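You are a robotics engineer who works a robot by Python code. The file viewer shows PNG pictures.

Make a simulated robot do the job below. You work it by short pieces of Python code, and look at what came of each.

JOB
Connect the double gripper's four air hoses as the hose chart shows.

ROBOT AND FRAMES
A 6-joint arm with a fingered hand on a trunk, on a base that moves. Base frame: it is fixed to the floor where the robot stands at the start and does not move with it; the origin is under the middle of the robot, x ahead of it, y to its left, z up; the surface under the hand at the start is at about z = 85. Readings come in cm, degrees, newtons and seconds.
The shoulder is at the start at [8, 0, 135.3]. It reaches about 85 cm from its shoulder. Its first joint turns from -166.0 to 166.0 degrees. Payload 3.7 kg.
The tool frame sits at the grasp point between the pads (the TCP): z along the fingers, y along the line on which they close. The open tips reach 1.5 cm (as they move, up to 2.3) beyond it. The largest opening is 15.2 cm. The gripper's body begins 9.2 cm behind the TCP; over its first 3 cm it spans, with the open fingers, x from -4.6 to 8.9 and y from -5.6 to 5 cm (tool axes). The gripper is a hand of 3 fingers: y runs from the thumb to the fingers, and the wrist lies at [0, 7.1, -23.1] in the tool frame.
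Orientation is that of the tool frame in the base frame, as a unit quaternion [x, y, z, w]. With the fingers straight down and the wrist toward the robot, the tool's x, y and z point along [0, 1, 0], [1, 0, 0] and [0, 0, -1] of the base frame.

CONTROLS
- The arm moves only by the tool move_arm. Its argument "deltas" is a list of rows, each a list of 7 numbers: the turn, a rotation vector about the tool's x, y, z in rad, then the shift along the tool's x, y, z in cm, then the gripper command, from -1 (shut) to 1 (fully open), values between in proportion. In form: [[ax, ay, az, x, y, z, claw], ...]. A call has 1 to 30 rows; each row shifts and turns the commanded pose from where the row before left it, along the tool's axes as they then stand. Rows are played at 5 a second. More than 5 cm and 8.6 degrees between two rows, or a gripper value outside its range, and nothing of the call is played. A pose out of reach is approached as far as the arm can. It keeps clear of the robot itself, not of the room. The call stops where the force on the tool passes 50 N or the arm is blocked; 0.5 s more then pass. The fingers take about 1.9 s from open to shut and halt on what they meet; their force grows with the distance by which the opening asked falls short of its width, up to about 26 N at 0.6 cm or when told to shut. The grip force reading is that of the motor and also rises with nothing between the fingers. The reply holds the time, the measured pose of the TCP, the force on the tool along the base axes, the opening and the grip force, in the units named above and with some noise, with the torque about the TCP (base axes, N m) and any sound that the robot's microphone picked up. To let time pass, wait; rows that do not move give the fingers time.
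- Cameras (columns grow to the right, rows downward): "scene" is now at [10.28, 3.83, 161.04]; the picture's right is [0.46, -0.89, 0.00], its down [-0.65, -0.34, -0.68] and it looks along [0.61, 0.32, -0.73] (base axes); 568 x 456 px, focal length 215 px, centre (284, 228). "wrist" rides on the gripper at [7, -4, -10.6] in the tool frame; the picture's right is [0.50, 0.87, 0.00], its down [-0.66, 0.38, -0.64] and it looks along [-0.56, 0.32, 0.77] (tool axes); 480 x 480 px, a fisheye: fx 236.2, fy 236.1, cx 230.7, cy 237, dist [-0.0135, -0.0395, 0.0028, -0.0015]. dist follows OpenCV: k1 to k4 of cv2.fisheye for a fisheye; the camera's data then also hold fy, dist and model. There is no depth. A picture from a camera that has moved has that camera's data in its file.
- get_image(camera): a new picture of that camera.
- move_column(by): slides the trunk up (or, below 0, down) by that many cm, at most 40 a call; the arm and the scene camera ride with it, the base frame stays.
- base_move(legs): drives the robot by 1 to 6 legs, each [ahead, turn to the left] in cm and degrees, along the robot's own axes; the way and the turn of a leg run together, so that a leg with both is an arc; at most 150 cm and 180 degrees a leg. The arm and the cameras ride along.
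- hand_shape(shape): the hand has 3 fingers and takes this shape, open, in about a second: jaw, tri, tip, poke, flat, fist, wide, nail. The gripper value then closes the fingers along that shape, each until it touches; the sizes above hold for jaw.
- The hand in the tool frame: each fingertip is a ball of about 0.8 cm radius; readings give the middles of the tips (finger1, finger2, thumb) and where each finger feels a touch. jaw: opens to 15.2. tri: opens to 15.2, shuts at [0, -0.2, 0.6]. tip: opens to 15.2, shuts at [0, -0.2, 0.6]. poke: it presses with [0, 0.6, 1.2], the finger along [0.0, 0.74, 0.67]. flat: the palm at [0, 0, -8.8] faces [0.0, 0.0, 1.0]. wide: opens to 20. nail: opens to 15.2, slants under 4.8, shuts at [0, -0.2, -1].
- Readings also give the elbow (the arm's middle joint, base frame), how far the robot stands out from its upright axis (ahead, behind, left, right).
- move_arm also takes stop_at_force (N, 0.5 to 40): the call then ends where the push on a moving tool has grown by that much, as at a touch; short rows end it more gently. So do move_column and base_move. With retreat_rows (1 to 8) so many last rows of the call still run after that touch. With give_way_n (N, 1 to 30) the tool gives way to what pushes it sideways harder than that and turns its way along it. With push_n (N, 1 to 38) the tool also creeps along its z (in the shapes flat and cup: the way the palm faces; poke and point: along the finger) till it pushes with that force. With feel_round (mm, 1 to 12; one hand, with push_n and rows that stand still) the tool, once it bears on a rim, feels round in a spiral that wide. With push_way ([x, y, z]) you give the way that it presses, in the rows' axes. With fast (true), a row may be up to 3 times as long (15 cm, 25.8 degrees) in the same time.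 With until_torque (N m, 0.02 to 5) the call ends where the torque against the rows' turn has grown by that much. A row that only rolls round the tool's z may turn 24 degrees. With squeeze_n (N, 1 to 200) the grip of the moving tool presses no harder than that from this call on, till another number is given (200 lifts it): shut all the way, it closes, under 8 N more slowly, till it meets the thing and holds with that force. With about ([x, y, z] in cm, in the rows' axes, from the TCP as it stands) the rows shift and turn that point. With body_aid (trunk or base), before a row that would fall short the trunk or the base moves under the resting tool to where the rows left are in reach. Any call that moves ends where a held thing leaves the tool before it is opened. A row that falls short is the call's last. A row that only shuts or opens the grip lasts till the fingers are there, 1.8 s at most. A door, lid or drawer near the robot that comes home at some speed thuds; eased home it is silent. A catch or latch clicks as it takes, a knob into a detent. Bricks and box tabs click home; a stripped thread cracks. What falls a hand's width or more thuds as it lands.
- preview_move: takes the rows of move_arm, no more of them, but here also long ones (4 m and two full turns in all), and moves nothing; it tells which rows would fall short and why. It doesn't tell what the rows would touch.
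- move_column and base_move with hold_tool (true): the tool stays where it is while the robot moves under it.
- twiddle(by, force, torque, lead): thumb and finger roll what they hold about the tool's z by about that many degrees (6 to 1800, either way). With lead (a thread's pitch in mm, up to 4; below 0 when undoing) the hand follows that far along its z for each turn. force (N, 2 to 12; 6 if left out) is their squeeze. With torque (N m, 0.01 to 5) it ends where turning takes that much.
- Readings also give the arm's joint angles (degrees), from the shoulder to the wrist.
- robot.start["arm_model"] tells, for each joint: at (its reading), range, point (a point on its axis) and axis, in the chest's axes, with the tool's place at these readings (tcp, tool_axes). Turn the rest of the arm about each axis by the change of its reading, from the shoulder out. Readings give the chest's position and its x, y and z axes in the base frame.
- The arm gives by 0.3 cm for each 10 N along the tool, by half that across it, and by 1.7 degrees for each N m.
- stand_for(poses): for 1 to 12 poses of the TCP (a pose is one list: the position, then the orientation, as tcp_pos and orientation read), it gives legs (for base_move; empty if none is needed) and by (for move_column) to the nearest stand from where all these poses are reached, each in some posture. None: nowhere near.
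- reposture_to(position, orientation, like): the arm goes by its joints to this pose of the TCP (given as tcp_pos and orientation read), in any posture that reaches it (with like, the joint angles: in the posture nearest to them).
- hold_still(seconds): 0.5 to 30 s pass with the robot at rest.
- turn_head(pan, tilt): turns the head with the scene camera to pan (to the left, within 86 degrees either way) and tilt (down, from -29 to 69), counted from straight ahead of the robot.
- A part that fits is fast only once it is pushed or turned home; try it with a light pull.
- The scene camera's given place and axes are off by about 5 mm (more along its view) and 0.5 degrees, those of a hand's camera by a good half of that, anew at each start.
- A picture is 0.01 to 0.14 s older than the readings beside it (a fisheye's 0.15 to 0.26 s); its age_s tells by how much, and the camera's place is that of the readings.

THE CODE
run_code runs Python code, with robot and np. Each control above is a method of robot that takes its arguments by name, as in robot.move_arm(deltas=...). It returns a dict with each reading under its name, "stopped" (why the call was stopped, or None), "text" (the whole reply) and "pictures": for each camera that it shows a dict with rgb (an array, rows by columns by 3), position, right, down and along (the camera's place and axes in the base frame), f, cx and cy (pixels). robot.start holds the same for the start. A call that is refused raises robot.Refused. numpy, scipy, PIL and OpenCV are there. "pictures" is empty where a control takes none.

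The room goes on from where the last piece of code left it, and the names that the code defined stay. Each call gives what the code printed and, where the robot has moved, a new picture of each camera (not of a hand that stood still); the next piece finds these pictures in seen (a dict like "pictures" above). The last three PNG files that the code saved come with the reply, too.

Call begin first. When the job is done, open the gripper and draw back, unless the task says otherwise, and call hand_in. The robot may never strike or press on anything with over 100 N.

Request:
begin()

```text
The code runs in /workdir/runs/start0.
clock: 0.0
tcp_pos: [48.42, 35.43, 98.82]
orientation: [0.707, 0.707, -0.001, 0.0]
force: [0.0, 0.3, -0.6]
moment: [-0.03, 0.02, -0.02]
opening: 15.19
grip_force: 0.0
shape: jaw
fingertips: [[7.38, 4.16, 0.58], [-7.24, 4.21, 0.54], [0.01, -8.4, 0.6]]
joint angles: [-36.8, 72.3, 0.0, 11.2, 25.2, -115.2, 41.1]
elbow: [35.04, 20.16, 127.99]
trunk travel left (down, up): [-71.3, 12.7]
robot x, y, heading: [0.23, 0.5, 0.1]
stands out: [61.6, 26.8, 45.0, 30.4]
chest position: [0.05, -0.08, 135.19]
chest axes: [[1.0, 0.0, 0.0], [0.0, 1.0, -0.0001], [0.0, 0.0001, 1.0]]
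head pan, tilt: [27.6, 46.9]
at 0 s; pictures: scene, wrist
```

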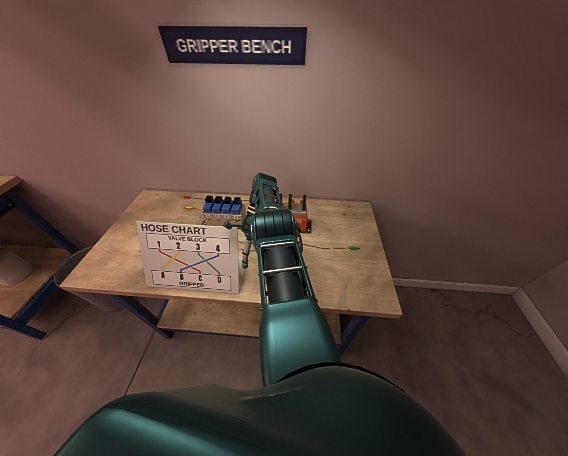

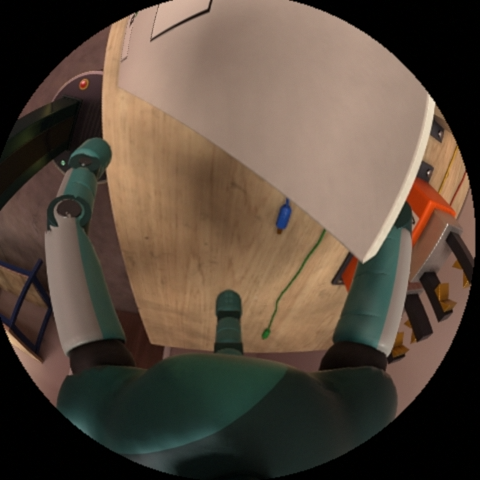

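```python
import numpy as np, cv2, json
from PIL import Image
print(robot.start.keys())
for k,v in robot.start.items():
    if k not in('pictures',): print(k, v)
for c,p in robot.start['pictures'].items():
    print(c,{k:v for k,v in p.items() if k!='rgb'})
s=robot.start['pictures']['scene']['rgb']
Image.fromarray(s[160:330,120:400]).resize((1400,850),Image.LANCZOS).save('a.png')
Image.fromarray(robot.start['pictures']['wrist']['rgb']).resize((1200,1200),Image.LANCZOS).save('b.png')
```

```text
dict_keys(['stopped', 'text', 'clock', 'tcp_pos', 'orientation', 'force', 'moment', 'opening', 'grip_force', 'shape', 'fingertips', 'joint angles', 'elbow', 'trunk travel left (down, up)', 'robot x, y, heading', 'stands out', 'chest position', 'chest axes', 'head pan, tilt', 'pictures', 'arm_model'])
stopped None
text clock: 0.0
tcp_pos: [48.42, 35.43, 98.82]
orientation: [0.707, 0.707, -0.001, 0.0]
force: [0.0, 0.3, -0.6]
moment: [-0.03, 0.02, -0.02]
opening: 15.19
grip_force: 0.0
shape: jaw
fingertips: [[7.38, 4.16, 0.58], [-7.24, 4.21, 0.54], [0.01, -8.4, 0.6]]
joint angles: [-36.8, 72.3, 0.0, 11.2, 25.2, -115.2, 41.1]
elbow: [35.04, 20.16, 127.99]
trunk travel left (down, up): [-71.3, 12.7]
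robot x, y, heading: [0.23, 0.5, 0.1]
stands out: [61.6, 26.8, 45.0, 30.4]
chest position: [0.05, -0.08, 135.19]
chest axes: [[1.0, 0.0, 0.0], [0.0, 1.0, -0.0001], [0.0, 0.0001, 1.0]]
head pan, tilt: [27.6, 46.9]
clock 0.0
tcp_pos [48.42, 35.43, 98.82]
orientation [0.707, 0.707, -0.001, 0.0]
force [0.0, 0.3, -0.6]
moment [-0.03, 0.02, -0.02]
opening 15.19
grip_force 0.0
shape jaw
fingertips [[7.38, 4.16, 0.58], [-7.24, 4.21, 0.54], [0.01, -8.4, 0.6]]
joint angles [-36.8, 72.3, 0.0, 11.2, 25.2, -115.2, 41.1]
elbow [35.04, 20.16, 127.99]
trunk travel left (down, up) [-71.3, 12.7]
robot x, y, heading [0.23, 0.5, 0.1]
stands out [61.6, 26.8, 45.0, 30.4]
chest position [0.05, -0.08, 135.19]
chest axes [[1.0, 0.0, 0.0], [0.0, 1.0, -0.0001], [0.0, 0.0001, 1.0]]
head pan, tilt [27.6, 46.9]
arm_model {'at': [-36.77, 72.32, 0.0, 11.21, 25.16, -115.17, 41.09], 'range': [[-164.0, 164.0], [-66.0, 124.0], [0.0, 0.0], [2.0, 147.0], [-164.0, 164.0], [-115.0, 55.0], [-172.0, 172.0]], 'point': [[7.99, -0.02, 9.83], [8.0, -0.02, 0.01], [15.81, 5.82, -3.1], [34.9, 20.09, -7.02], [41.24, 24.83, -11.44], [55.41, 35.42, -13.45], [50.91, 35.42, -18.81]], 'axis': [[0.0, 0.0001, -1.0], [0.5986, -0.801, -0.0001], [0.0, 0.0, 0.0], [0.5986, -0.801, -0.0001], [0.7959, 0.5948, -0.1126], [0.5035, -0.7536, -0.4225], [-0.6427, 0.0001, -0.7661]], 'slides': [False, False, False, False, False, False, False], 'tcp': [48.34, 35.42, -36.5], 'tool_axes': [[0.0, 1.0, 0.0002], [1.0, 0.0, 0.0001], [0.0001, 0.0002, -1.0]]}
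scene {'position': array([ 10.28,   3.83, 161.04]), 'right': array([ 4.638e-01, -8.859e-01,  1.000e-04]), 'down': array([-0.6466, -0.3386, -0.6835]), 'along': array([ 0.6056,  0.317 , -0.7299]), 'f': 215.3, 'cx': 284.0, 'cy': 228.0, 'age_s': 0.122}
wrist {'position': array([ 44.34,  42.51, 109.4 ]), 'right': array([8.663e-01, 4.994e-01, 6.000e-04]), 'down': array([ 0.3816, -0.6628,  0.6443]), 'along': array([ 0.3222, -0.5579, -0.7648]), 'f': 236.2, 'cx': 230.7, 'cy': 237.0, 'fy': 236.1, 'dist': array([-0.0135, -0.0395,  0.0028, -0.0015]), 'model': 'fisheye', 'age_s': 0.169}
at 0 s; pictures: a.png, b.png
```

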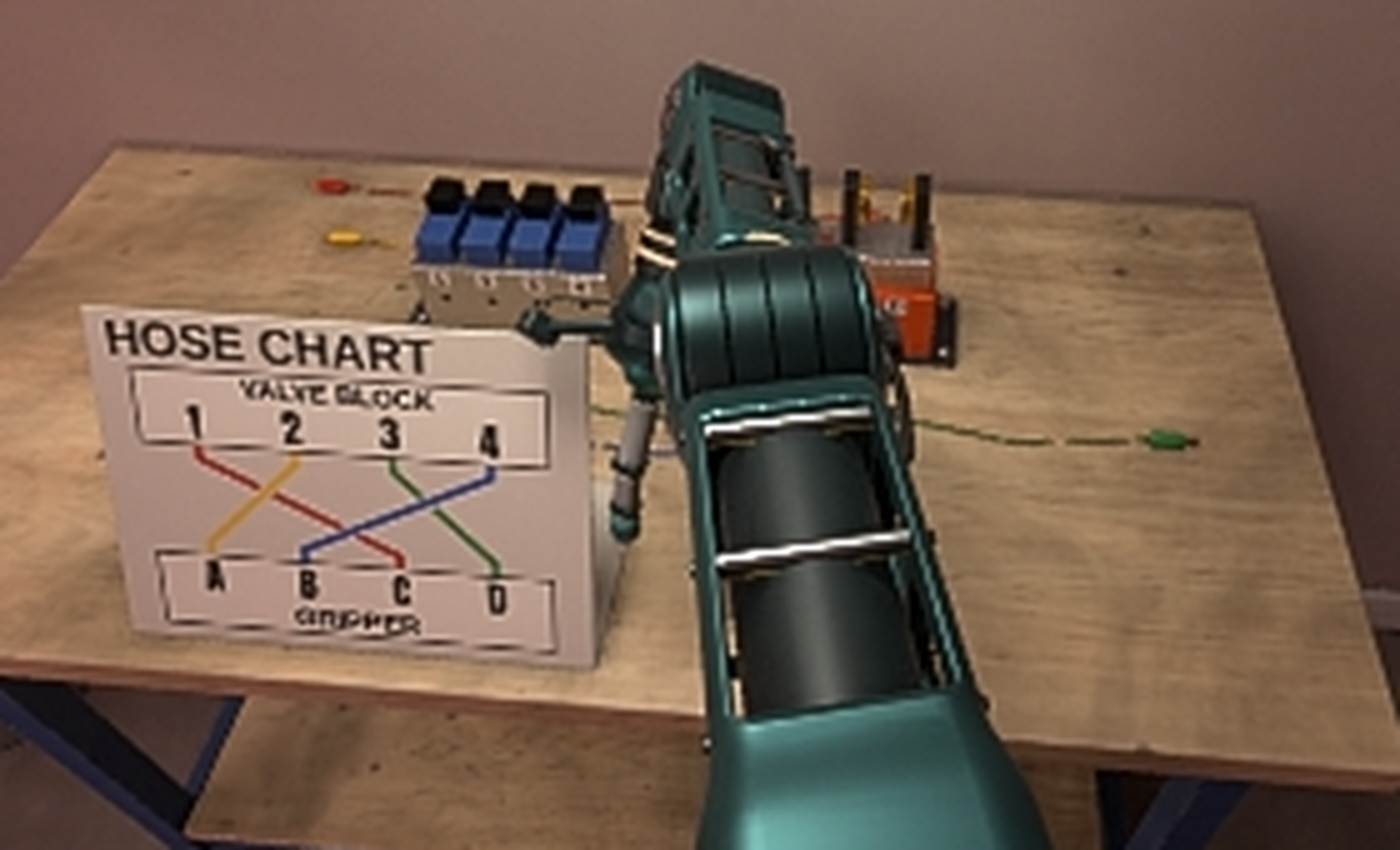

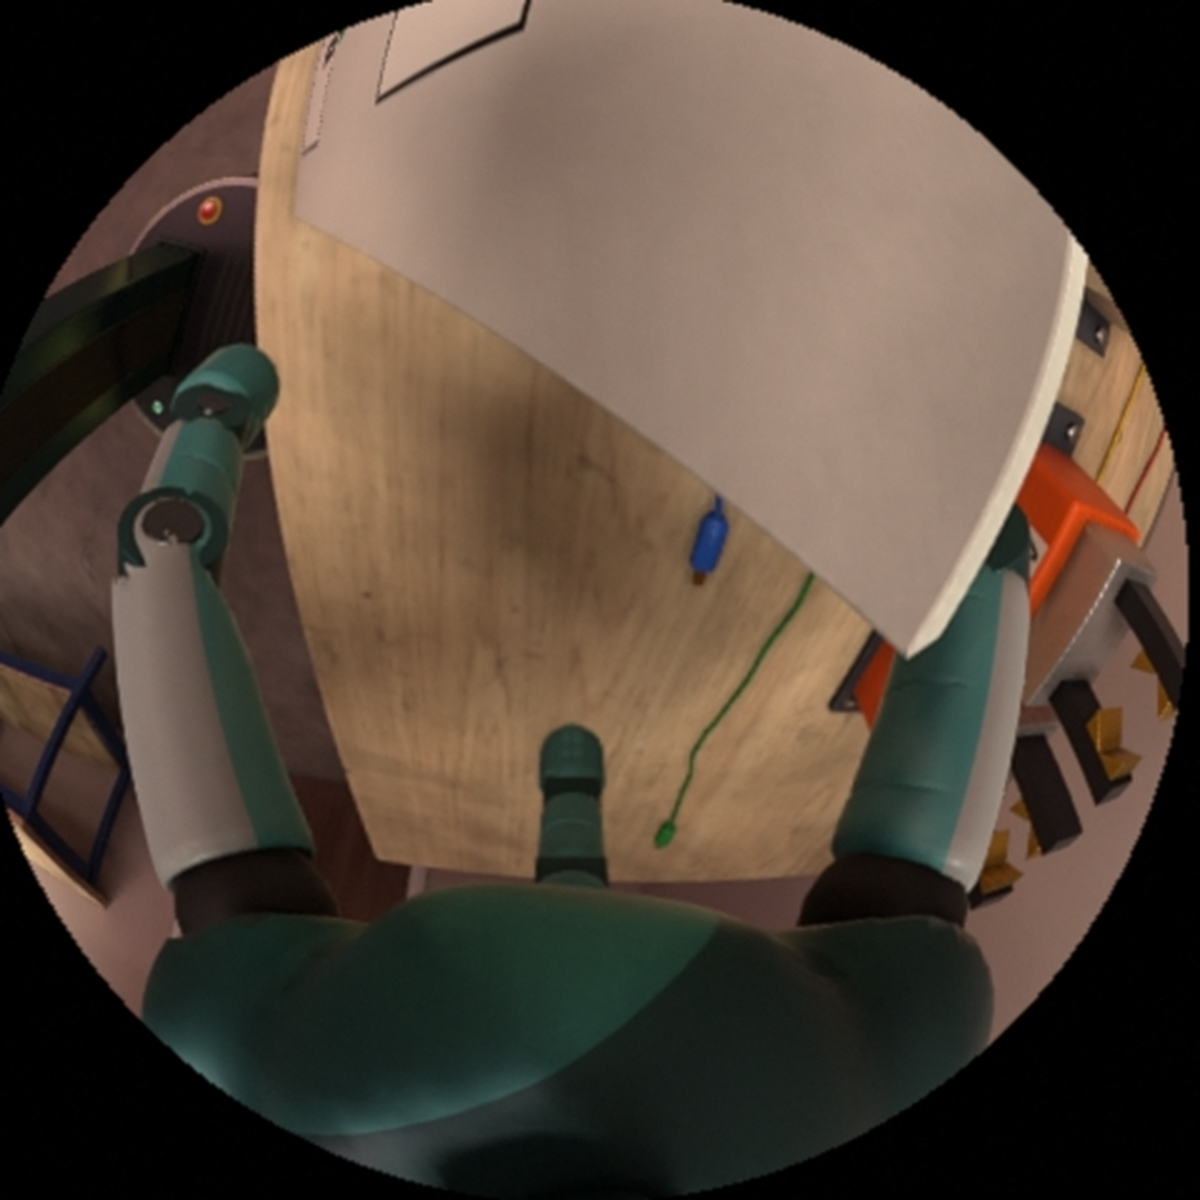

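```python
from scipy.spatial.transform import Rotation as R
np.set_printoptions(precision=2,suppress=True,linewidth=150)
def ray(p,u,v):
    if p.get('model')=='fisheye':
        x=(u-p['cx'])/p['f']; y=(v-p['cy'])/p['fy']
        td=np.hypot(x,y); th=td; k=p['dist']
        for _ in range(20):
            f=th*(1+k[0]*th**2+k[1]*th**4+k[2]*th**6+k[3]*th**8)-td
            df=1+3*k[0]*th**2+5*k[1]*th**4+7*k[2]*th**6+9*k[3]*th**8
            th-=f/df
        s=np.sin(th)/max(td,1e-9)
        d=np.array([x*s,y*s,np.cos(th)])
    else:
        d=np.array([(u-p['cx'])/p['f'],(v-p['cy'])/p['f'],1.]); d/=np.linalg.norm(d)
    return np.array(p['right'])*d[0]+np.array(p['down'])*d[1]+np.array(p['along'])*d[2]
def proj(p,X):
    X=np.atleast_2d(np.array(X,float))-np.array(p['position'])
    x=X@np.array(p['right']);y=X@np.array(p['down']);z=X@np.array(p['along'])
    if p.get('model')=='fisheye':
        r=np.hypot(x,y); th=np.arctan2(r,z);k=p['dist']
        td=th*(1+k[0]*th**2+k[1]*th**4+k[2]*th**6+k[3]*th**8)
        s=td/np.maximum(r,1e-9)
        return np.stack([p['cx']+p['f']*x*s,p['cy']+p['fy']*y*s],1)
    return np.stack([p['cx']+p['f']*x/z,p['cy']+p['f']*y/z],1)
def onz(p,u,v,z=85.):
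    d=ray(p,u,v); o=np.array(p['position']); return o+d*(z-o[2])/d[2]
def tri(obs):
    A=np.zeros((3,3));b=np.zeros(3)
    for p,u,v in obs:
        d=ray(p,u,v);M=np.eye(3)-np.outer(d,d);A+=M;b+=M@np.array(p['position'])
    X=np.linalg.solve(A,b)
    return X,[float(np.round(np.linalg.norm(proj(p,X)[0]-[u,v]),2)) for p,u,v in obs]
S0=robot.start['pictures']['scene'];W0=robot.start['pictures']['wrist']
for n,(u,v) in dict(FL=(60,286),FR=(402,314),BR=(371,201),BL=(143,189),chartBL=(146.5,286),chartBR=(239,293),green=(353,248),red=(186,197),yel=(189,208),orangeFR=(311,233)).items():
    print(n,onz(S0,u,v))
print(tri([(S0,353,248),(W0,666/2.5,834/2.5)]))
print('chart top right',tri([(S0,237,226.5),(W0,908/2.5,657/2.5)]))
print('chart bot right',tri([(S0,239,293),(W0,297/2.5,215/2.5)]))
print(onz(W0,297/2.5,215/2.5),onz(W0,710/2.5,540/2.5),onz(W0,666/2.5,834/2.5))
```

```text
FL [ 6.03 99.28 85.  ]
FR [ 55.89 -19.2   85.  ]
BR [113.47   4.    85.  ]
BL [ 62.84 124.07  85.  ]
chartBL [21.53 69.68 85.  ]
chartBR [35.74 36.31 85.  ]
green [76.81  3.99 85.  ]
red [68.99 96.42 85.  ]
yel [62.88 88.19 85.  ]
orangeFR [76.43 24.02 85.  ]
(array([76.21,  3.94, 85.34]), [0.53, 1.01])
chart top right (array([ 47.62,  41.55, 107.33]), [0.91, 17.86])
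chart bot right (array([34.97, 36.5 , 85.93]), [2.04, 6.07])
[34.07 36.82 85.  ] [58.78 31.17 85.  ] [76.27  3.61 85.  ]
at 0 s; pictures: none, as the robot has not moved
```

```python
ST={'r':robot.start,'g':1.0}
def upd(r):
    if 'tcp_pos' in r: ST['r']=r
    return r
def pose():
    r=ST['r']; return np.array(r['tcp_pos'],float),R.from_quat(r['orientation'])
def rows_to(p1,R1=None,g=None,step=3.0,astep=7.0,p0=None,R0=None,nmin=1):
    if p0 is None: p0,R0=pose()
    if R1 is None: R1=R0
    if g is None: g=ST['g']
    p1=np.array(p1,float)
    rv=(R0.inv()*R1).as_rotvec()
    n=int(max(nmin,np.ceil(np.linalg.norm(p1-p0)/step),np.ceil(np.degrees(np.linalg.norm(rv))/astep)))
    rows=[];Rc=R0
    for i in range(n):
        d=Rc.inv().apply((p1-p0)/n)
        rows.append([*(rv/n),*d,g]); Rc=Rc*R.from_rotvec(rv/n)
    return [[float(x) for x in r] for r in rows]
def brief(r):
    print({k:r.get(k) for k in('stopped','clock','tcp_pos','orientation','force','moment','opening','grip_force','joint angles')})
def goto(p1,R1=None,g=None,step=3.0,astep=7.0,quiet=False,nmin=1,**kw):
    if g is not None: ST['g']=g
    rows=rows_to(p1,R1,g,step,astep,nmin=nmin)
    for i in range(0,len(rows),30):
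        r=upd(robot.move_arm(deltas=rows[i:i+30],**kw))
        if r['stopped']: break
    if not quiet: brief(r)
    return r
U=np.array([0.922,0.388,0]);U/=np.linalg.norm(U);V=np.array([-U[1],U[0],0]);Z=np.array([0,0,1.])
p,Rr=pose()
t=p-6*V+4*Z
print(robot.preview_move(deltas=rows_to(t))['text'])
r=goto(t,step=1.5,stop_at_force=8)
print(r['text'])
```

```text
would fall short: row 1, 2, 3 (row 1: joint 3 at its end (1 is at the shoulder); short by 1.0 cm and 0.0 degrees; no clear posture reaches the last pose from here; with body_aid the robot looks for a place from which the rows are in reach)
fingertips at the last pose, as now bent (base frame): [[54.9, 37.2, 102.1], [54.9, 22.6, 102.1], [42.3, 29.9, 102.1]]
{'stopped': None, 'clock': 1.3, 'tcp_pos': [49.19, 33.91, 99.9], 'orientation': [0.708, 0.707, -0.004, -0.001], 'force': [-0.1, -0.6, 0.4], 'moment': [-0.03, 0.01, 0.04], 'opening': 15.19, 'grip_force': 0.0, 'joint angles': [-35.1, 76.9, 0.0, 2.8, 23.7, -112.7, 37.9]}
clock: 1.3
tcp_pos: [49.19, 33.91, 99.9]
orientation: [0.708, 0.707, -0.004, -0.001]
force: [-0.1, -0.6, 0.4]
moment: [-0.03, 0.01, 0.04]
opening: 15.19
grip_force: 0.0
shape: jaw
fingertips: [[7.38, 4.16, 0.58], [-7.24, 4.21, 0.54], [0.01, -8.4, 0.6]]
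joint angles: [-35.1, 76.9, 0.0, 2.8, 23.7, -112.7, 37.9]
elbow: [35.87, 19.74, 130.92]
out of reach, approached as far as the arm can: row 2 (row 2: joint 3 at its end (1 is at the shoulder); short by 0.8 cm and 0.0 degrees)
joints allow a turn about the tool's z of: [0.0, 0.0]
trunk travel left (down, up): [-71.3, 12.7]
robot x, y, heading: [0.23, 0.5, 0.1]
stands out: [62.6, 26.8, 43.6, 30.4]
chest position: [0.06, -0.09, 135.23]
chest axes: [[1.0, 0.0, -0.0001], [0.0, 1.0, -0.0001], [0.0001, 0.0001, 1.0]]
head pan, tilt: [27.6, 46.9]
at 1 s; pictures: scene, wrist
```

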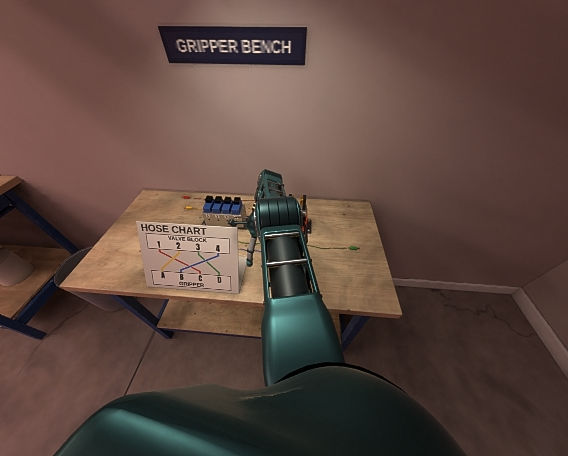

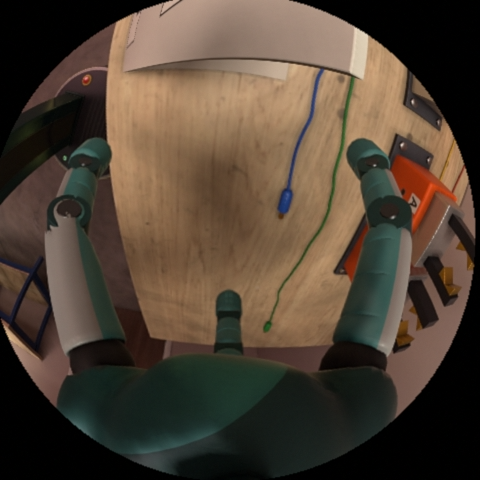

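```python
r=upd(robot.move_column(by=12,stop_at_force=8)); brief(r)
AM=robot.start['arm_model']
IDX=[0,1,3,4,5,6]
AT=np.array(AM['at']);PT=np.array(AM['point']);AX=np.array(AM['axis']);RG=np.array(AM['range'])
T0R=np.array(AM['tool_axes']).T;T0p=np.array(AM['tcp'])
def fk(q,pts=False):
    Rm=np.eye(3);t=np.zeros(3);P=[]
    for i in IDX:
        P.append(Rm@PT[i]+t)
        Ri=R.from_rotvec(AX[i]/np.linalg.norm(AX[i])*np.radians(q[i]-AT[i])).as_matrix()
        t=t+Rm@(PT[i]-Ri@PT[i]); Rm=Rm@Ri
    if pts: return Rm@T0p+t,Rm@T0R,np.array(P)
    return Rm@T0p+t,Rm@T0R
def chest():
    r=ST['r']; return np.array(r['chest position']),np.array(r['chest axes']).T
cp,cR=chest()
p,Rm=fk(r['joint angles']); print(cp+cR@p, r['tcp_pos'])
print(fk([0,0,0,0,0,0,0],True))
print(fk([0,90,0,0,0,0,0],True))
print(fk([0,90,0,90,0,0,0],True))
```

```text
{'stopped': None, 'clock': 9.6, 'tcp_pos': [49.26, 33.91, 111.72], 'orientation': [0.708, 0.706, -0.004, -0.001], 'force': [-0.1, 0.1, -0.5], 'moment': [0.0, -0.03, -0.01], 'opening': 15.19, 'grip_force': 0.1, 'joint angles': [-35.1, 77.2, 0.0, 2.3, 23.7, -112.5, 37.9]}
[ 49.19  33.94 111.84] [49.26, 33.91, 111.72]
(array([ 17.39,  -0.01, -82.49]), array([[-0.  ,  0.77,  0.64],
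       [ 1.  , -0.  ,  0.  ],
       [ 0.  ,  0.64, -0.77]]), array([[  7.99,  -0.02,   9.83],
       [  8.  ,  -0.03,   0.01],
       [ 11.5 ,  -0.02, -34.12],
       [  8.  ,  -0.01, -42.49],
       [  7.99,  -0.01, -60.29],
       [  7.99,  -0.01, -67.29]]))
(array([90.5 , -0.02,  9.41]), array([[-0.  , -0.64,  0.77],
       [ 1.  , -0.  ,  0.  ],
       [ 0.  ,  0.77,  0.64]]), array([[ 7.99, -0.02,  9.83],
       [ 8.  , -0.03,  0.01],
       [42.13, -0.02,  3.51],
       [50.5 , -0.02,  0.01],
       [68.3 , -0.02,  0.01],
       [75.3 , -0.02,  0.  ]]))
(array([36.24, -0.03, 51.88]), array([[ 0.  , -0.77, -0.64],
       [ 1.  ,  0.  ,  0.  ],
       [ 0.  , -0.64,  0.77]]), array([[ 7.99, -0.02,  9.83],
       [ 8.  , -0.03,  0.01],
       [42.13, -0.02,  3.51],
       [45.63, -0.02, 11.87],
       [45.64, -0.02, 29.68],
       [45.64, -0.02, 36.68]]))
at 10 s; pictures: scene, wrist
```

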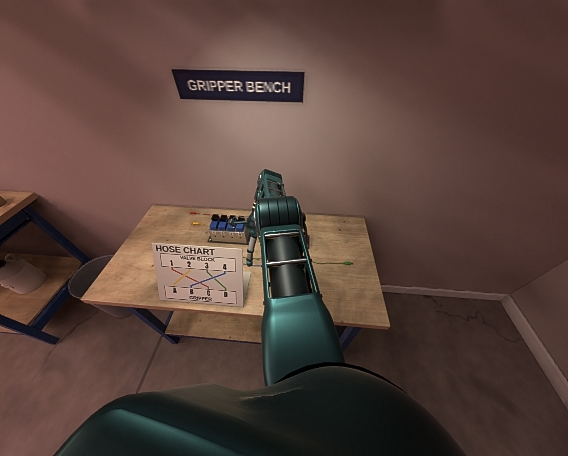

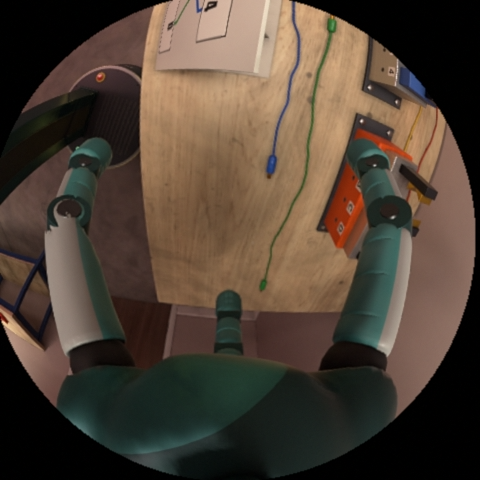

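```python
from scipy.optimize import least_squares
AXn=[AX[i]/max(np.linalg.norm(AX[i]),1e-9) for i in range(7)]
def rod(a,th):
    K=np.array([[0,-a[2],a[1]],[a[2],0,-a[0]],[-a[1],a[0],0]]);return np.eye(3)+np.sin(th)*K+(1-np.cos(th))*K@K
def fk(q,pts=False):
    Rm=np.eye(3);t=np.zeros(3);P=[]
    for i in IDX:
        P.append(Rm@PT[i]+t)
        Ri=rod(AXn[i],np.radians(q[i]-AT[i]))
        t=t+Rm@(PT[i]-Ri@PT[i]); Rm=Rm@Ri
    if pts: return Rm@T0p+t,Rm@T0R,np.array(P)
    return Rm@T0p+t,Rm@T0R
# analytic IK in chest frame
WT=np.array([0,7.07,-23.05]); A6T=T0R.T@AXn[6]
p_,R0z,P0z=fk([0]*7,True)
E1=P0z[2]-P0z[1];E2=P0z[4]-P0z[2]
def wrap(a): return (a+180)%360-180
def ik(p,Rm,lim=True):
    w=p+Rm@WT-np.array([8,0,0.]);sols=[]
    L1=np.hypot(E1[0],E1[2]);L2=np.hypot(E2[0],E2[2]);D=np.linalg.norm(w)
    c=(D*D-L1*L1-L2*L2)/(2*L1*L2)
    if abs(c)>1: return []
    a1=np.degrees(np.arctan2(E1[0],-E1[2]));a2=np.degrees(np.arctan2(E2[0],-E2[2]))
    for fl in (0,1):
      q1=wrap(-np.degrees(np.arctan2(w[1],w[0]))+180*fl); rr=np.hypot(w[0],w[1])*(1-2*fl)
      for sg in (1,-1):
        b=sg*np.degrees(np.arccos(c)); q3=b-(a2-a1)
        q2=wrap(np.degrees(np.arctan2(rr,-w[2]))-np.degrees(np.arctan2(L2*np.sin(np.radians(b)),L1+L2*np.cos(np.radians(b))))-a1)
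        R3=rod([0,0,-1],np.radians(q1))@rod([0,-1,0],np.radians(q2+q3))
        M=R3.T@Rm@R0z.T   # = Rot(-z,q4) Rot(-y,q5) Rot(-z,q6)
        e=R.from_matrix(M).as_euler('ZYZ',degrees=True)
        for (a,b_,c_) in ((e[0],e[1],e[2]),(e[0]+180,-e[1],e[2]+180)):
            q=np.array([q1,q2,0,q3,wrap(-a),-b_,wrap(-c_)])
            if not lim or all(RG[i][0]<=q[i]<=RG[i][1] for i in IDX): sols.append(q)
    return sols
def margin(q): return min(min(q[i]-RG[i][0],RG[i][1]-q[i]) for i in IDX)
p,Rm=fk(ST['r']['joint angles']);print(ST['r']['joint angles'],ik(p,Rm,False))
def Rtool(zdir,ydir):
    z=np.array(zdir,float);z/=np.linalg.norm(z);y=np.array(ydir,float);y-=z*(y@z);y/=np.linalg.norm(y)
    return np.stack([np.cross(y,z),y,z],1)
for yaw in range(0,360,30):
    y=[np.cos(np.radians(yaw)),np.sin(np.radians(yaw)),0]
    for d in (45,60):
        print(yaw,d,[np.round(q).tolist() for q in ik(np.array([d,0,-45.]),Rtool([0,0,-1],y))])
w=seen['wrist']['rgb'];Image.fromarray(w[0:300,240:480]).resize((960,1200),Image.LANCZOS).save('b.png')
s=seen['scene']['rgb'];Image.fromarray(s[190:330,130:400]).resize((1350,700),Image.LANCZOS).save('a.png')
```

```text
[-35.1, 77.2, 0.0, 2.3, 23.7, -112.5, 37.9] [array([ -35.09,   67.34,    0.  ,   25.02,   26.65, -124.15,   44.08]), array([ -35.09,   67.34,    0.  ,   25.02, -153.35,  124.15, -135.92]), array([ -35.09,   77.36,    0.  ,    1.95,   23.66, -112.33,   37.8 ]), array([ -35.09,   77.36,    0.  ,    1.95, -156.34,  112.33, -142.2 ]), array([ 144.91,  -89.07,    0.  ,   25.02, -157.97,  -98.26,   31.68]), array([ 144.91,  -89.07,    0.  ,   25.02,   22.03,   98.26, -148.32]), array([ 144.91,  -79.05,    0.  ,    1.95, -156.69, -110.3 ,   36.85]), array([ 144.91,  -79.05,    0.  ,    1.95,   23.31,  110.3 , -143.15])]
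0 45 []
0 60 []
30 45 []
30 60 []
60 45 []
60 60 [[-6.0, 55.0, 0.0, 31.0, -33.0, -109.0, -58.0]]
90 45 []
90 60 [[-8.0, 44.0, 0.0, 55.0, -41.0, -101.0, -90.0]]
120 45 [[-10.0, 11.0, 0.0, 111.0, -38.0, -103.0, -125.0]]
120 60 [[-7.0, 36.0, 0.0, 70.0, -36.0, -88.0, -117.0]]
150 45 [[-7.0, 7.0, 0.0, 117.0, -22.0, -90.0, -150.0]]
150 60 [[-4.0, 30.0, 0.0, 80.0, -22.0, -77.0, -147.0]]
180 45 []
180 60 []
210 45 [[7.0, 7.0, 0.0, 117.0, 23.0, -90.0, 150.0]]
210 60 [[4.0, 30.0, 0.0, 80.0, 22.0, -77.0, 147.0]]
240 45 [[10.0, 11.0, 0.0, 111.0, 38.0, -103.0, 125.0]]
240 60 [[7.0, 36.0, 0.0, 70.0, 36.0, -88.0, 117.0]]
270 45 []
270 60 [[8.0, 44.0, 0.0, 55.0, 41.0, -101.0, 90.0]]
300 45 []
300 60 [[6.0, 55.0, 0.0, 31.0, 33.0, -109.0, 58.0]]
330 45 []
330 60 []
at 10 s; pictures: b.png, a.png
```

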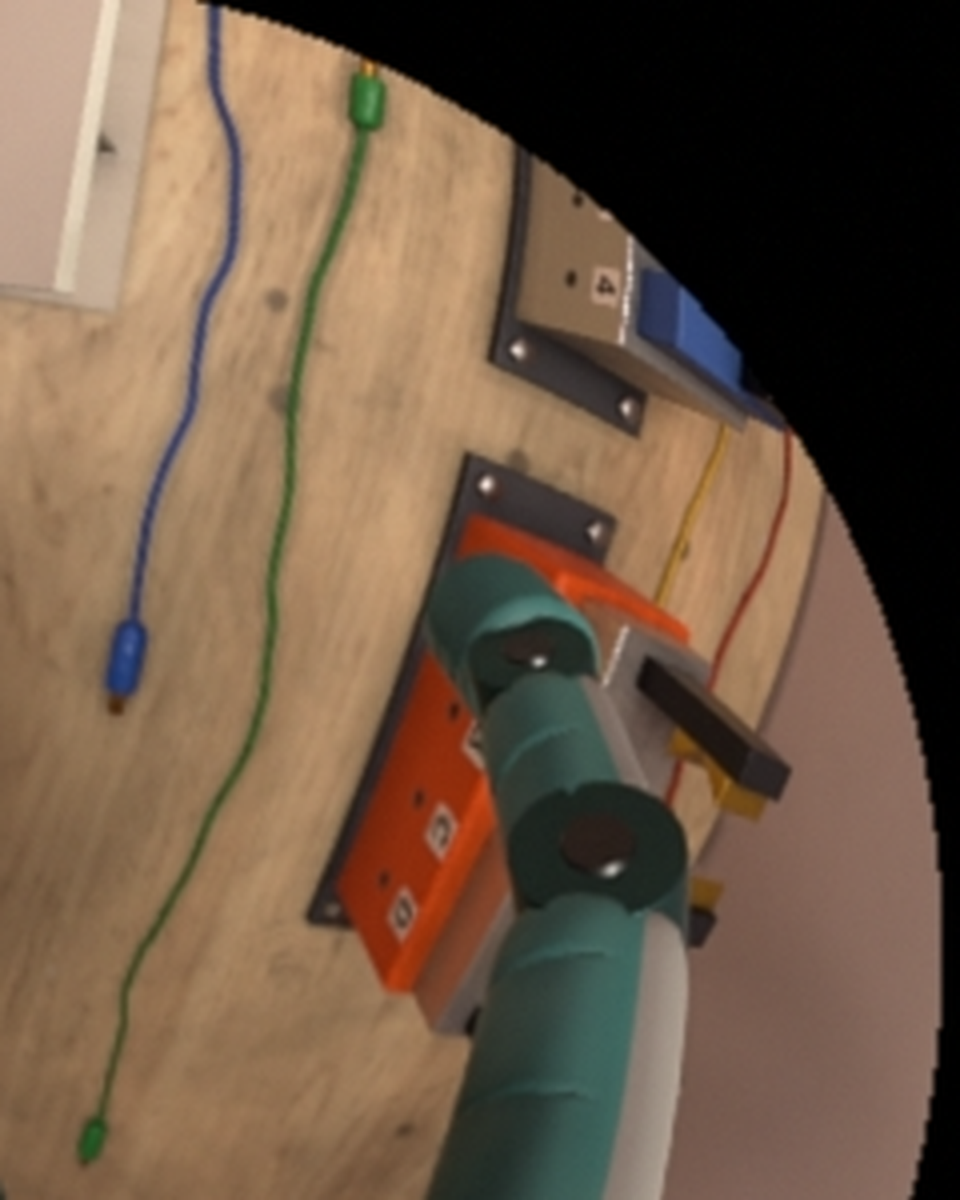

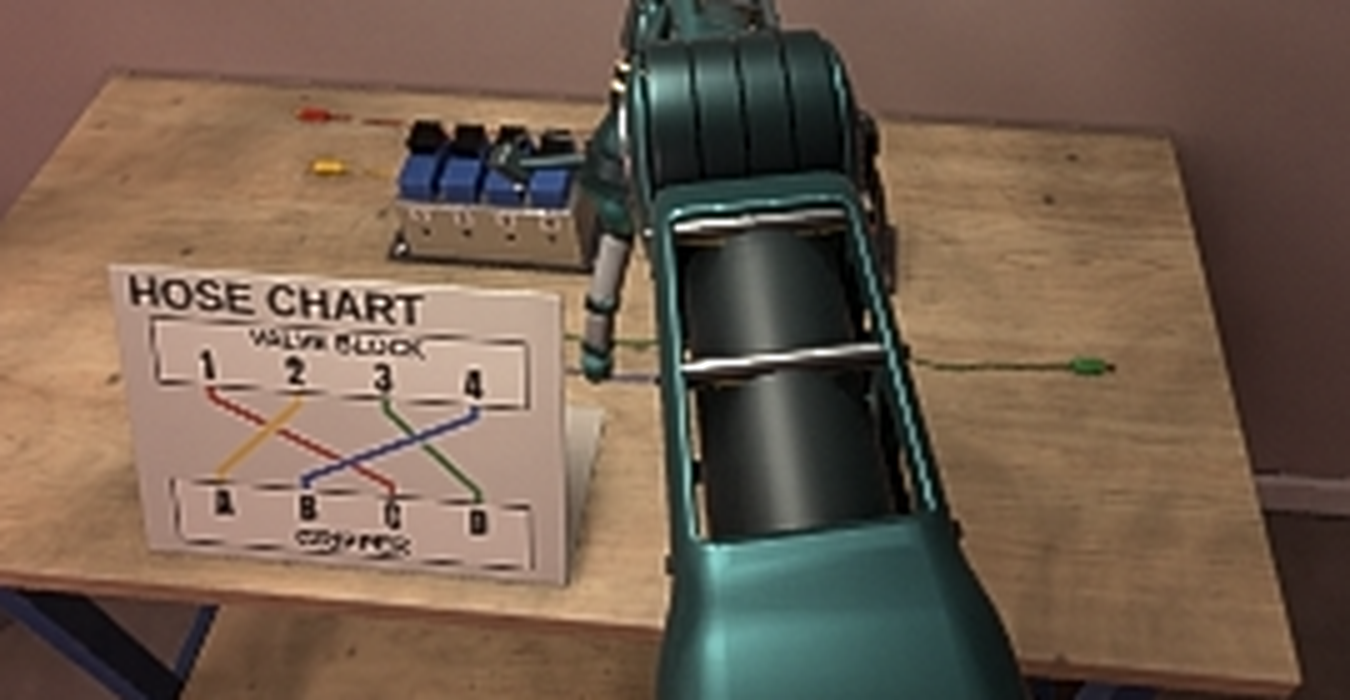

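```python
S1=seen['scene'];W1=seen['wrist']
def B(X): X=np.array(X,float); return np.stack([X@U,X@V,X[...,2]],-1)
def Wd(u,v,z): return u*U+v*V+z*Z
for n,(u,v) in dict(blueR=(127,657),greenL=(367,98),greenR=(93,1140),vbFR=(491,360),vbBR=(640,435),grFL=(469,453),grBL=(615,520),grFR=(307,920),chartfootBR=(112,310)).items():
    print(n,B(onz(W1,240+u/4-.375,v/4-.375,85.5)))
for n,(u,v) in dict(red=(315,116),yel=(327,168),vbFL=(388,258),greenR=(1090,367),BL=(110,72),BR=(1170,137),FR=(1298,683)).items():
    print(n,B(onz(S1,130+u/5-.4,190+v/5-.4,85.5)))
print('chart TL',B(tri([(S0,120+82/5,160+307/5),(S1,130+110/5,190+266/5)])[0]))
print('chart TR',B(tri([(S0,120+588/5,160+333/5),(S1,130+561/5,190+296/5),(W1,240+72/4,292/4)])[0]))
print('jaw top',B(tri([(S0,120+924/5,160+176/5),(W0,990/2.5,895/2.5)])[0]))
def W_of(q,pts=False):
    cp,cR=chest()
    p,Rm,P=fk(q,True)
    if pts: return cp+cR@p,cR@Rm,cp+P@cR.T
    return cp+cR@p,cR@Rm
def jrows(qs,g=None,step=3.5,astep=7.5):
    if g is None: g=ST['g']
    p0,R0=pose(); q=np.array(ST['r']['joint angles'],float);rows=[];Q=[]
    for qt in qs:
        qt=np.array(qt,float)
        for n in range(1,400):
            L=[W_of(q+(qt-q)*i/n) for i in range(n+1)]
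            if max(np.linalg.norm(L[i+1][0]-L[i][0]) for i in range(n))<step and max(np.degrees(R.from_matrix(L[i][1].T@L[i+1][1]).magnitude()) for i in range(n))<astep: break
        for i in range(1,n+1):
            p1,R1=L[i][0],R.from_matrix(L[i][1])
            rows.append([float(x) for x in [*(R0.inv()*R1).as_rotvec(),*R0.inv().apply(p1-p0),g]]);p0,R0=p1,R1;Q.append(q+(qt-q)*i/n)
        q=qt
    return rows,Q
for q in ([-25,70,0,20,15,-90,30],[-15,55,0,50,0,-80,0],[-15,50,0,60,-20,-80,-90]):
    p,Rm=W_of(q);print(B(p),B(Rm.T))
```

```text
blueR [65.92  6.28 85.5 ]
greenL [71.33 34.47 85.5 ]
greenR [ 71.08 -25.03  85.5 ]
vbFR [78.67 23.63 85.5 ]
vbBR [87.82 23.75 85.5 ]
grFL [78.64 18.99 85.5 ]
grBL [87.58 18.89 85.5 ]
grFR [78.54 -6.24 85.5 ]
chartfootBR [62.73 20.76 85.5 ]
red [100.35  61.71  85.5 ]
yel [92.04 57.11 85.5 ]
vbFL [79.69 45.87 85.5 ]
greenR [ 72.06 -26.14  85.5 ]
BL [106.01  90.07  85.5 ]
BR [105.24 -39.21  85.5 ]
FR [ 43.73 -38.87  85.5 ]
chart TL [ 58.77  54.45 108.59]
chart TR [ 59.28  19.84 108.1 ]
jaw top [ 84.88  -3.32 102.89]
[ 74.86   0.65 112.66] [[ 0.47  0.85  0.22]
 [ 0.68 -0.51  0.52]
 [ 0.56 -0.09 -0.82]]
[ 80.74 -13.2  117.74] [[ 0.14  0.99 -0.  ]
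 [ 0.42 -0.06  0.91]
 [ 0.9  -0.12 -0.42]]
[ 72.88 -10.75 112.6 ] [[-0.87  0.06 -0.49]
 [-0.09  0.96  0.27]
 [ 0.49  0.28 -0.83]]
at 10 s; pictures: none, as the robot has not moved
```

```python
BOX={'table':([43.5,-39.5,80],[106,90,85]),'valve':([78.6,23.6,85],[88,46,101]),'grip':([78.6,-6.3,85],[88,19,105]),'wall':([106.5,-100,0],[120,200,250]),'foot':([46,19.7,85],[63,54.6,85.6])}
def dbox(P,b):
    lo,hi=np.array(b[0]),np.array(b[1]); d=np.maximum(np.maximum(lo-P,P-hi),0); return np.linalg.norm(d,axis=1)
def dchart(P):
    a=np.array([47,85.]);b=np.array([59.3,108.5]);t=np.clip(((P[:,[0,2]]-a)@(b-a))/((b-a)@(b-a)),0,1)
    d=np.linalg.norm(P[:,[0,2]]-(a+t[:,None]*(b-a)),axis=1);dv=np.maximum(np.maximum(19.7-P[:,1],P[:,1]-54.6),0)
    return np.hypot(np.maximum(d-0.4,0),dv)
def handpts(rho=8.4):
    pts=[];rad=[];nm=[]
    for a in (30,150,270):
        e=np.array([np.cos(np.radians(a)),np.sin(np.radians(a)),0])
        tip=e*rho+[0,0,0.6];mid=e*(0.55*rho+3.3)+[0,0,-3.5];base=e*4.2+[0,0,-9.5]
        for t in np.linspace(0,1,5): pts.append(tip+(mid-tip)*t);rad.append(0.8+0.3*t);nm.append('fing')
        for t in np.linspace(.25,1,4): pts.append(mid+(base-mid)*t);rad.append(1.2);nm.append('fing')
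    pts.append([0,0,-13]);rad.append(5.2);nm.append('palm')
    pts.append([7,-4,-11.5]);rad.append(2.6);nm.append('cam')
    pts.append([0,3,-18]);rad.append(4.8);nm.append('flange')
    pts.append([0,7.1,-23.1]);rad.append(5);nm.append('wrist')
    return np.array(pts,float),np.array(rad),nm
def clear(q,rho=8.4,ch=None,skip=(),parts=None):
    cp,cR=ch if ch is not None else chest()
    p,Rm,P=fk(q,True);hp,hr,nm=handpts(rho)
    pts=list(p+hp@Rm.T);rad=list(hr);nm=list(nm)
    for t in np.linspace(0,1,7): pts.append(P[2]+(P[4]-P[2])*t);rad.append(6-t);nm.append('fore')
    for t in np.linspace(0,1,7): pts.append(P[1]+(P[2]-P[1])*t);rad.append(6.5);nm.append('upper')
    Pb=B(cp+np.array(pts)@cR.T);rad=np.array(rad);out=[]
    if parts is not None:
        m=np.array([n in parts for n in nm]);Pb=Pb[m];rad=rad[m];nm=[n for n in nm if n in parts]
    for k,b in BOX.items():
        if k in skip: continue
        d=dbox(Pb,b)-rad;i=d.argmin();out.append((round(float(d[i]),1),k,nm[i]))
    d=dchart(Pb)-rad;i=d.argmin();out.append((round(float(d[i]),1),'chart',nm[i]))
    return sorted(out)
def check(Q,rho=8.4,**kw):
    best={}
    for i,q in enumerate(Q):
        for d,k,n in clear(q,rho,**kw):
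            if k not in best or d<best[k][0]: best[k]=(d,n,i)
    return best
def play(rows,quiet=False,**kw):
    for i in range(0,len(rows),30):
        r=upd(robot.move_arm(deltas=rows[i:i+30],**kw))
        if r['stopped'] or 'out of reach' in r['text']: print(r['text']);break
    if not quiet: brief(r)
    return r
rows,Q=jrows([[-20,70,0,20,15,-95,30],[-15,55,0,55,0,-85,0],[-15,50,0,66,-20,-90,-90]])
print(len(rows),check(Q)); p,Rm=W_of(Q[-1]);print(B(p),B(Rm.T))
print(robot.preview_move(deltas=rows[:30])['text'])
```

```text
26 {'chart': (7.4, 'fing', 0), 'grip': (5.4, 'fing', 9), 'valve': (16.4, 'fing', 0), 'table': (21.8, 'fing', 6), 'foot': (24.4, 'fing', 1), 'wall': (21.8, 'fing', 10)}
[ 70.96 -10.61 114.63] [[-0.89  0.12 -0.44]
 [-0.02  0.95  0.31]
 [ 0.45  0.28 -0.84]]
every row is in reach
fingertips at the last pose, as now bent (base frame): [[61.7, 20.1, 112.4], [74.3, 23.5, 118.8], [72.9, 10.9, 111.7]]
at 10 s; pictures: scene, wrist
```

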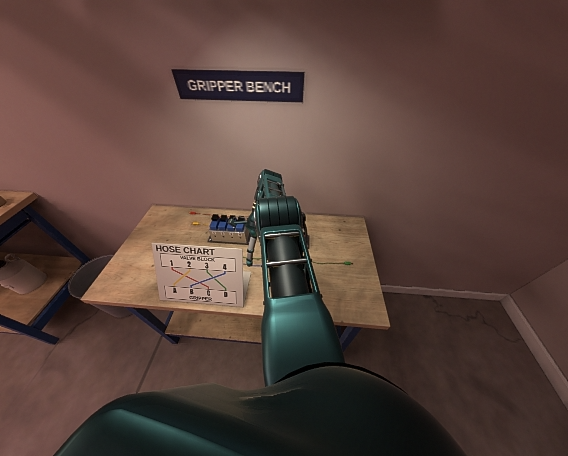

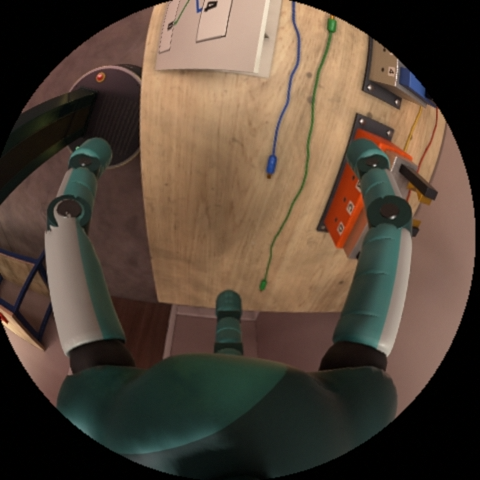

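```python
r=play(rows,stop_at_force=10)
print(r['text'])
```

```text
clock: 20.4
tcp_pos: [71.65, 23.32, 112.97]
orientation: [0.723, 0.617, 0.269, 0.154]
force: [0.8, -0.2, -0.5]
moment: [0.03, 0.02, -0.01]
opening: 15.19
grip_force: 0.1
shape: jaw
fingertips: [[7.38, 4.16, 0.58], [-7.24, 4.21, 0.54], [0.01, -8.4, 0.6]]
joint angles: [-19.2, 78.0, 0.0, 2.2, 12.8, -80.7, 22.0]
elbow: [40.11, 11.35, 143.17]
out of reach, approached as far as the arm can: row 9 (row 9: joint 3 at its end (1 is at the shoulder); short by 2.3 cm and 8.0 degrees)
joints allow a turn about the tool's z of: [0.0, -10.0]
trunk travel left (down, up): [-83.3, 0.7]
robot x, y, heading: [0.23, 0.5, 0.1]
stands out: [77.5, 26.8, 32.3, 30.4]
chest position: [0.0, -0.0, 147.15]
chest axes: [[1.0, 0.0, 0.0], [0.0, 1.0, -0.0001], [0.0, 0.0001, 1.0]]
head pan, tilt: [27.6, 46.9]
{'stopped': None, 'clock': 20.4, 'tcp_pos': [71.65, 23.32, 112.97], 'orientation': [0.723, 0.617, 0.269, 0.154], 'force': [0.8, -0.2, -0.5], 'moment': [0.03, 0.02, -0.01], 'opening': 15.19, 'grip_force': 0.1, 'joint angles': [-19.2, 78.0, 0.0, 2.2, 12.8, -80.7, 22.0]}
clock: 20.4
tcp_pos: [71.65, 23.32, 112.97]
orientation: [0.723, 0.617, 0.269, 0.154]
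force: [0.8, -0.2, -0.5]
moment: [0.03, 0.02, -0.01]
opening: 15.19
grip_force: 0.1
shape: jaw
fingertips: [[7.38, 4.16, 0.58], [-7.24, 4.21, 0.54], [0.01, -8.4, 0.6]]
joint angles: [-19.2, 78.0, 0.0, 2.2, 12.8, -80.7, 22.0]
elbow: [40.11, 11.35, 143.17]
out of reach, approached as far as the arm can: row 9 (row 9: joint 3 at its end (1 is at the shoulder); short by 2.3 cm and 8.0 degrees)
joints allow a turn about the tool's z of: [0.0, -10.0]
trunk travel left (down, up): [-83.3, 0.7]
robot x, y, heading: [0.23, 0.5, 0.1]
stands out: [77.5, 26.8, 32.3, 30.4]
chest position: [0.0, -0.0, 147.15]
chest axes: [[1.0, 0.0, 0.0], [0.0, 1.0, -0.0001], [0.0, 0.0001, 1.0]]
head pan, tilt: [27.6, 46.9]
at 20 s; pictures: scene, wrist
```

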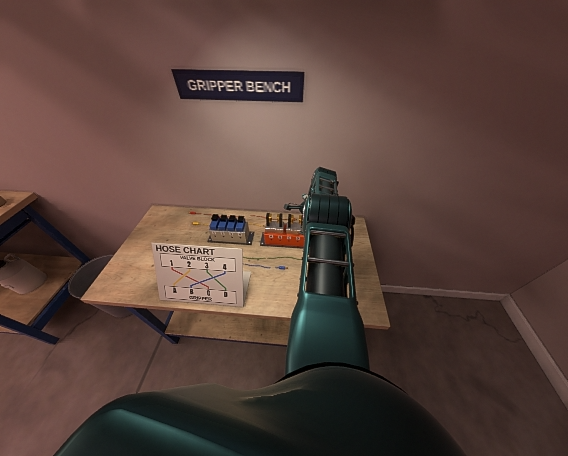

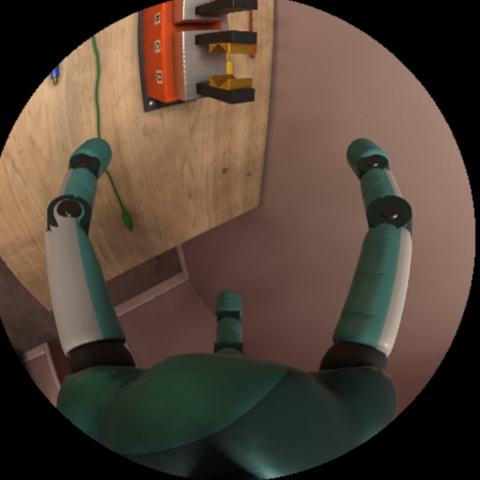

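```python
def repost(qt,force=False):
    q=np.array(ST['r']['joint angles'],float);qt=np.array(qt,float)
    c=check([q+(qt-q)*t for t in np.linspace(0,1,25)]);print(c)
    if min(v[0] for v in c.values())<3 and not force: print('too close');return
    p,Rm=W_of(qt)
    r=upd(robot.reposture_to(position=[float(x) for x in p],orientation=[float(x) for x in R.from_matrix(Rm).as_quat()],like=[float(x) for x in qt]))
    brief(r);return r
r=repost([-15,55,0,55,0,-85,0])
rows,Q=jrows([[-15,50,0,66,-20,-90,-90]]);print(check(Q))
if ST['r']['joint angles'][3]>40: r=play(rows)
```

```text
{'grip': (4.4, 'fing', 11), 'chart': (20.3, 'cam', 0), 'table': (22.1, 'fing', 0), 'wall': (20.9, 'fing', 13), 'valve': (27.4, 'fing', 0), 'foot': (31.2, 'fing', 0)}
{'stopped': None, 'clock': 22.5, 'tcp_pos': [79.14, 19.06, 119.89], 'orientation': [0.513, 0.669, 0.428, 0.326], 'force': [0.3, 0.6, 0.3], 'moment': [-0.02, -0.01, -0.01], 'opening': 15.19, 'grip_force': 0.0, 'joint angles': [-14.8, 54.8, 0.0, 55.3, 0.3, -85.0, -0.3]}
{'grip': (9.2, 'fing', 0), 'wall': (22.3, 'fing', 4), 'chart': (24.4, 'fing', 10), 'table': (25.7, 'fing', 11), 'valve': (29.4, 'fing', 7), 'foot': (35.8, 'fing', 11)}
{'stopped': None, 'clock': 25.4, 'tcp_pos': [69.59, 17.59, 114.69], 'orientation': [-0.166, 0.946, 0.195, 0.197], 'force': [-0.1, 0.5, 0.5], 'moment': [0.0, 0.01, 0.0], 'opening': 15.19, 'grip_force': 0.2, 'joint angles': [-14.9, 50.1, 0.0, 66.0, -20.0, -89.9, -90.3]}
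at 25 s; pictures: scene, wrist
```

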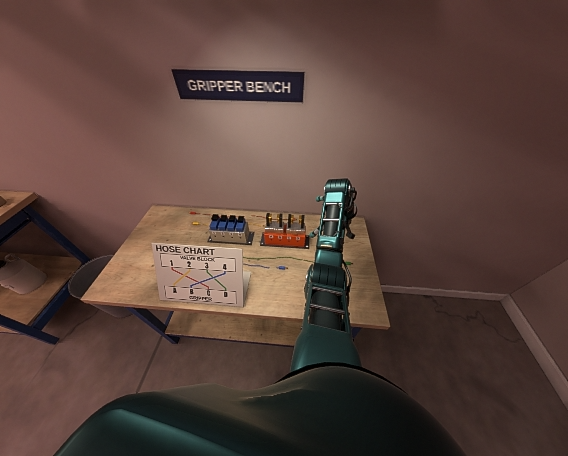

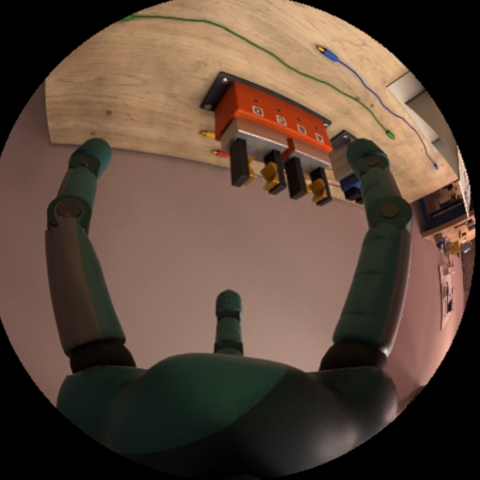

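```python
import datetime
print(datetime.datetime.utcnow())
S2=seen['scene'];W2=seen['wrist']
ims=[]
for sh in ('jaw','tip','nail'):
    r=upd(robot.hand_shape(shape=sh))
    for g in (-0.4,-0.7,-0.85,-1):
        r=upd(robot.move_arm(deltas=[[0,0,0,0,0,0,g]]))
        print(sh,g,r['opening'],r['fingertips'],r['grip_force'])
        if g in(-0.7,-1): ims.append(r['pictures']['wrist']['rgb'] if 'wrist' in r['pictures'] else robot.get_image(camera='wrist')['pictures']['wrist']['rgb'])
ST['g']=-1
Image.fromarray(np.vstack([np.hstack(ims[0::2]),np.hstack(ims[1::2])])).save('a.png')
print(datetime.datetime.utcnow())
```

```text
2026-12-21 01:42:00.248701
jaw -0.4 4.41 [[2.59, 1.49, 0.6], [-2.64, 1.51, 0.6], [0.02, -3.19, 0.53]] 0.0
jaw -0.7 2.1 [[1.5, 0.87, 0.5], [-1.37, 0.81, 0.46], [0.02, -1.74, 0.53]] 0.1
jaw -0.85 1.0 [[1.03, 0.59, 0.54], [-1.01, 0.68, 0.47], [0.05, -1.2, 0.55]] 0.2
jaw -1 0.01 [[0.63, 0.45, 0.64], [-0.69, 0.49, 0.53], [-0.03, -0.73, 0.6]] 25.2
tip -0.4 4.69 [[2.58, 1.43, 0.58], [-2.59, 1.42, 0.61], [0.07, -3.27, 0.57]] 0.0
tip -0.7 2.13 [[1.31, 0.7, 0.53], [-1.3, 0.71, 0.5], [0.05, -1.82, 0.51]] 0.1
tip -0.85 1.15 [[0.7, 0.39, 0.33], [-0.68, 0.41, 0.32], [0.05, -0.9, 0.42]] 0.1
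tip -1 0.0 [[0.52, 0.38, 0.6], [-0.65, 0.37, 0.64], [-0.02, -0.72, 0.72]] 26.1
nail -0.4 4.72 [[2.64, 1.48, -0.94], [-2.64, 1.53, -0.96], [-0.04, -3.2, -0.92]] 0.0
nail -0.7 2.15 [[1.4, 0.82, -0.99], [-1.37, 0.85, -1.07], [-0.02, -2.0, -1.11]] 0.1
nail -0.85 0.87 [[0.7, 0.41, -1.28], [-0.71, 0.39, -1.29], [-0.01, -1.02, -1.21]] 0.1
nail -1 0.0 [[0.64, 0.4, -1.1], [-0.56, 0.38, -0.96], [-0.02, -0.76, -0.98]] 25.5
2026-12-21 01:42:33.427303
at 46 s; pictures: scene, wrist, a.png
```

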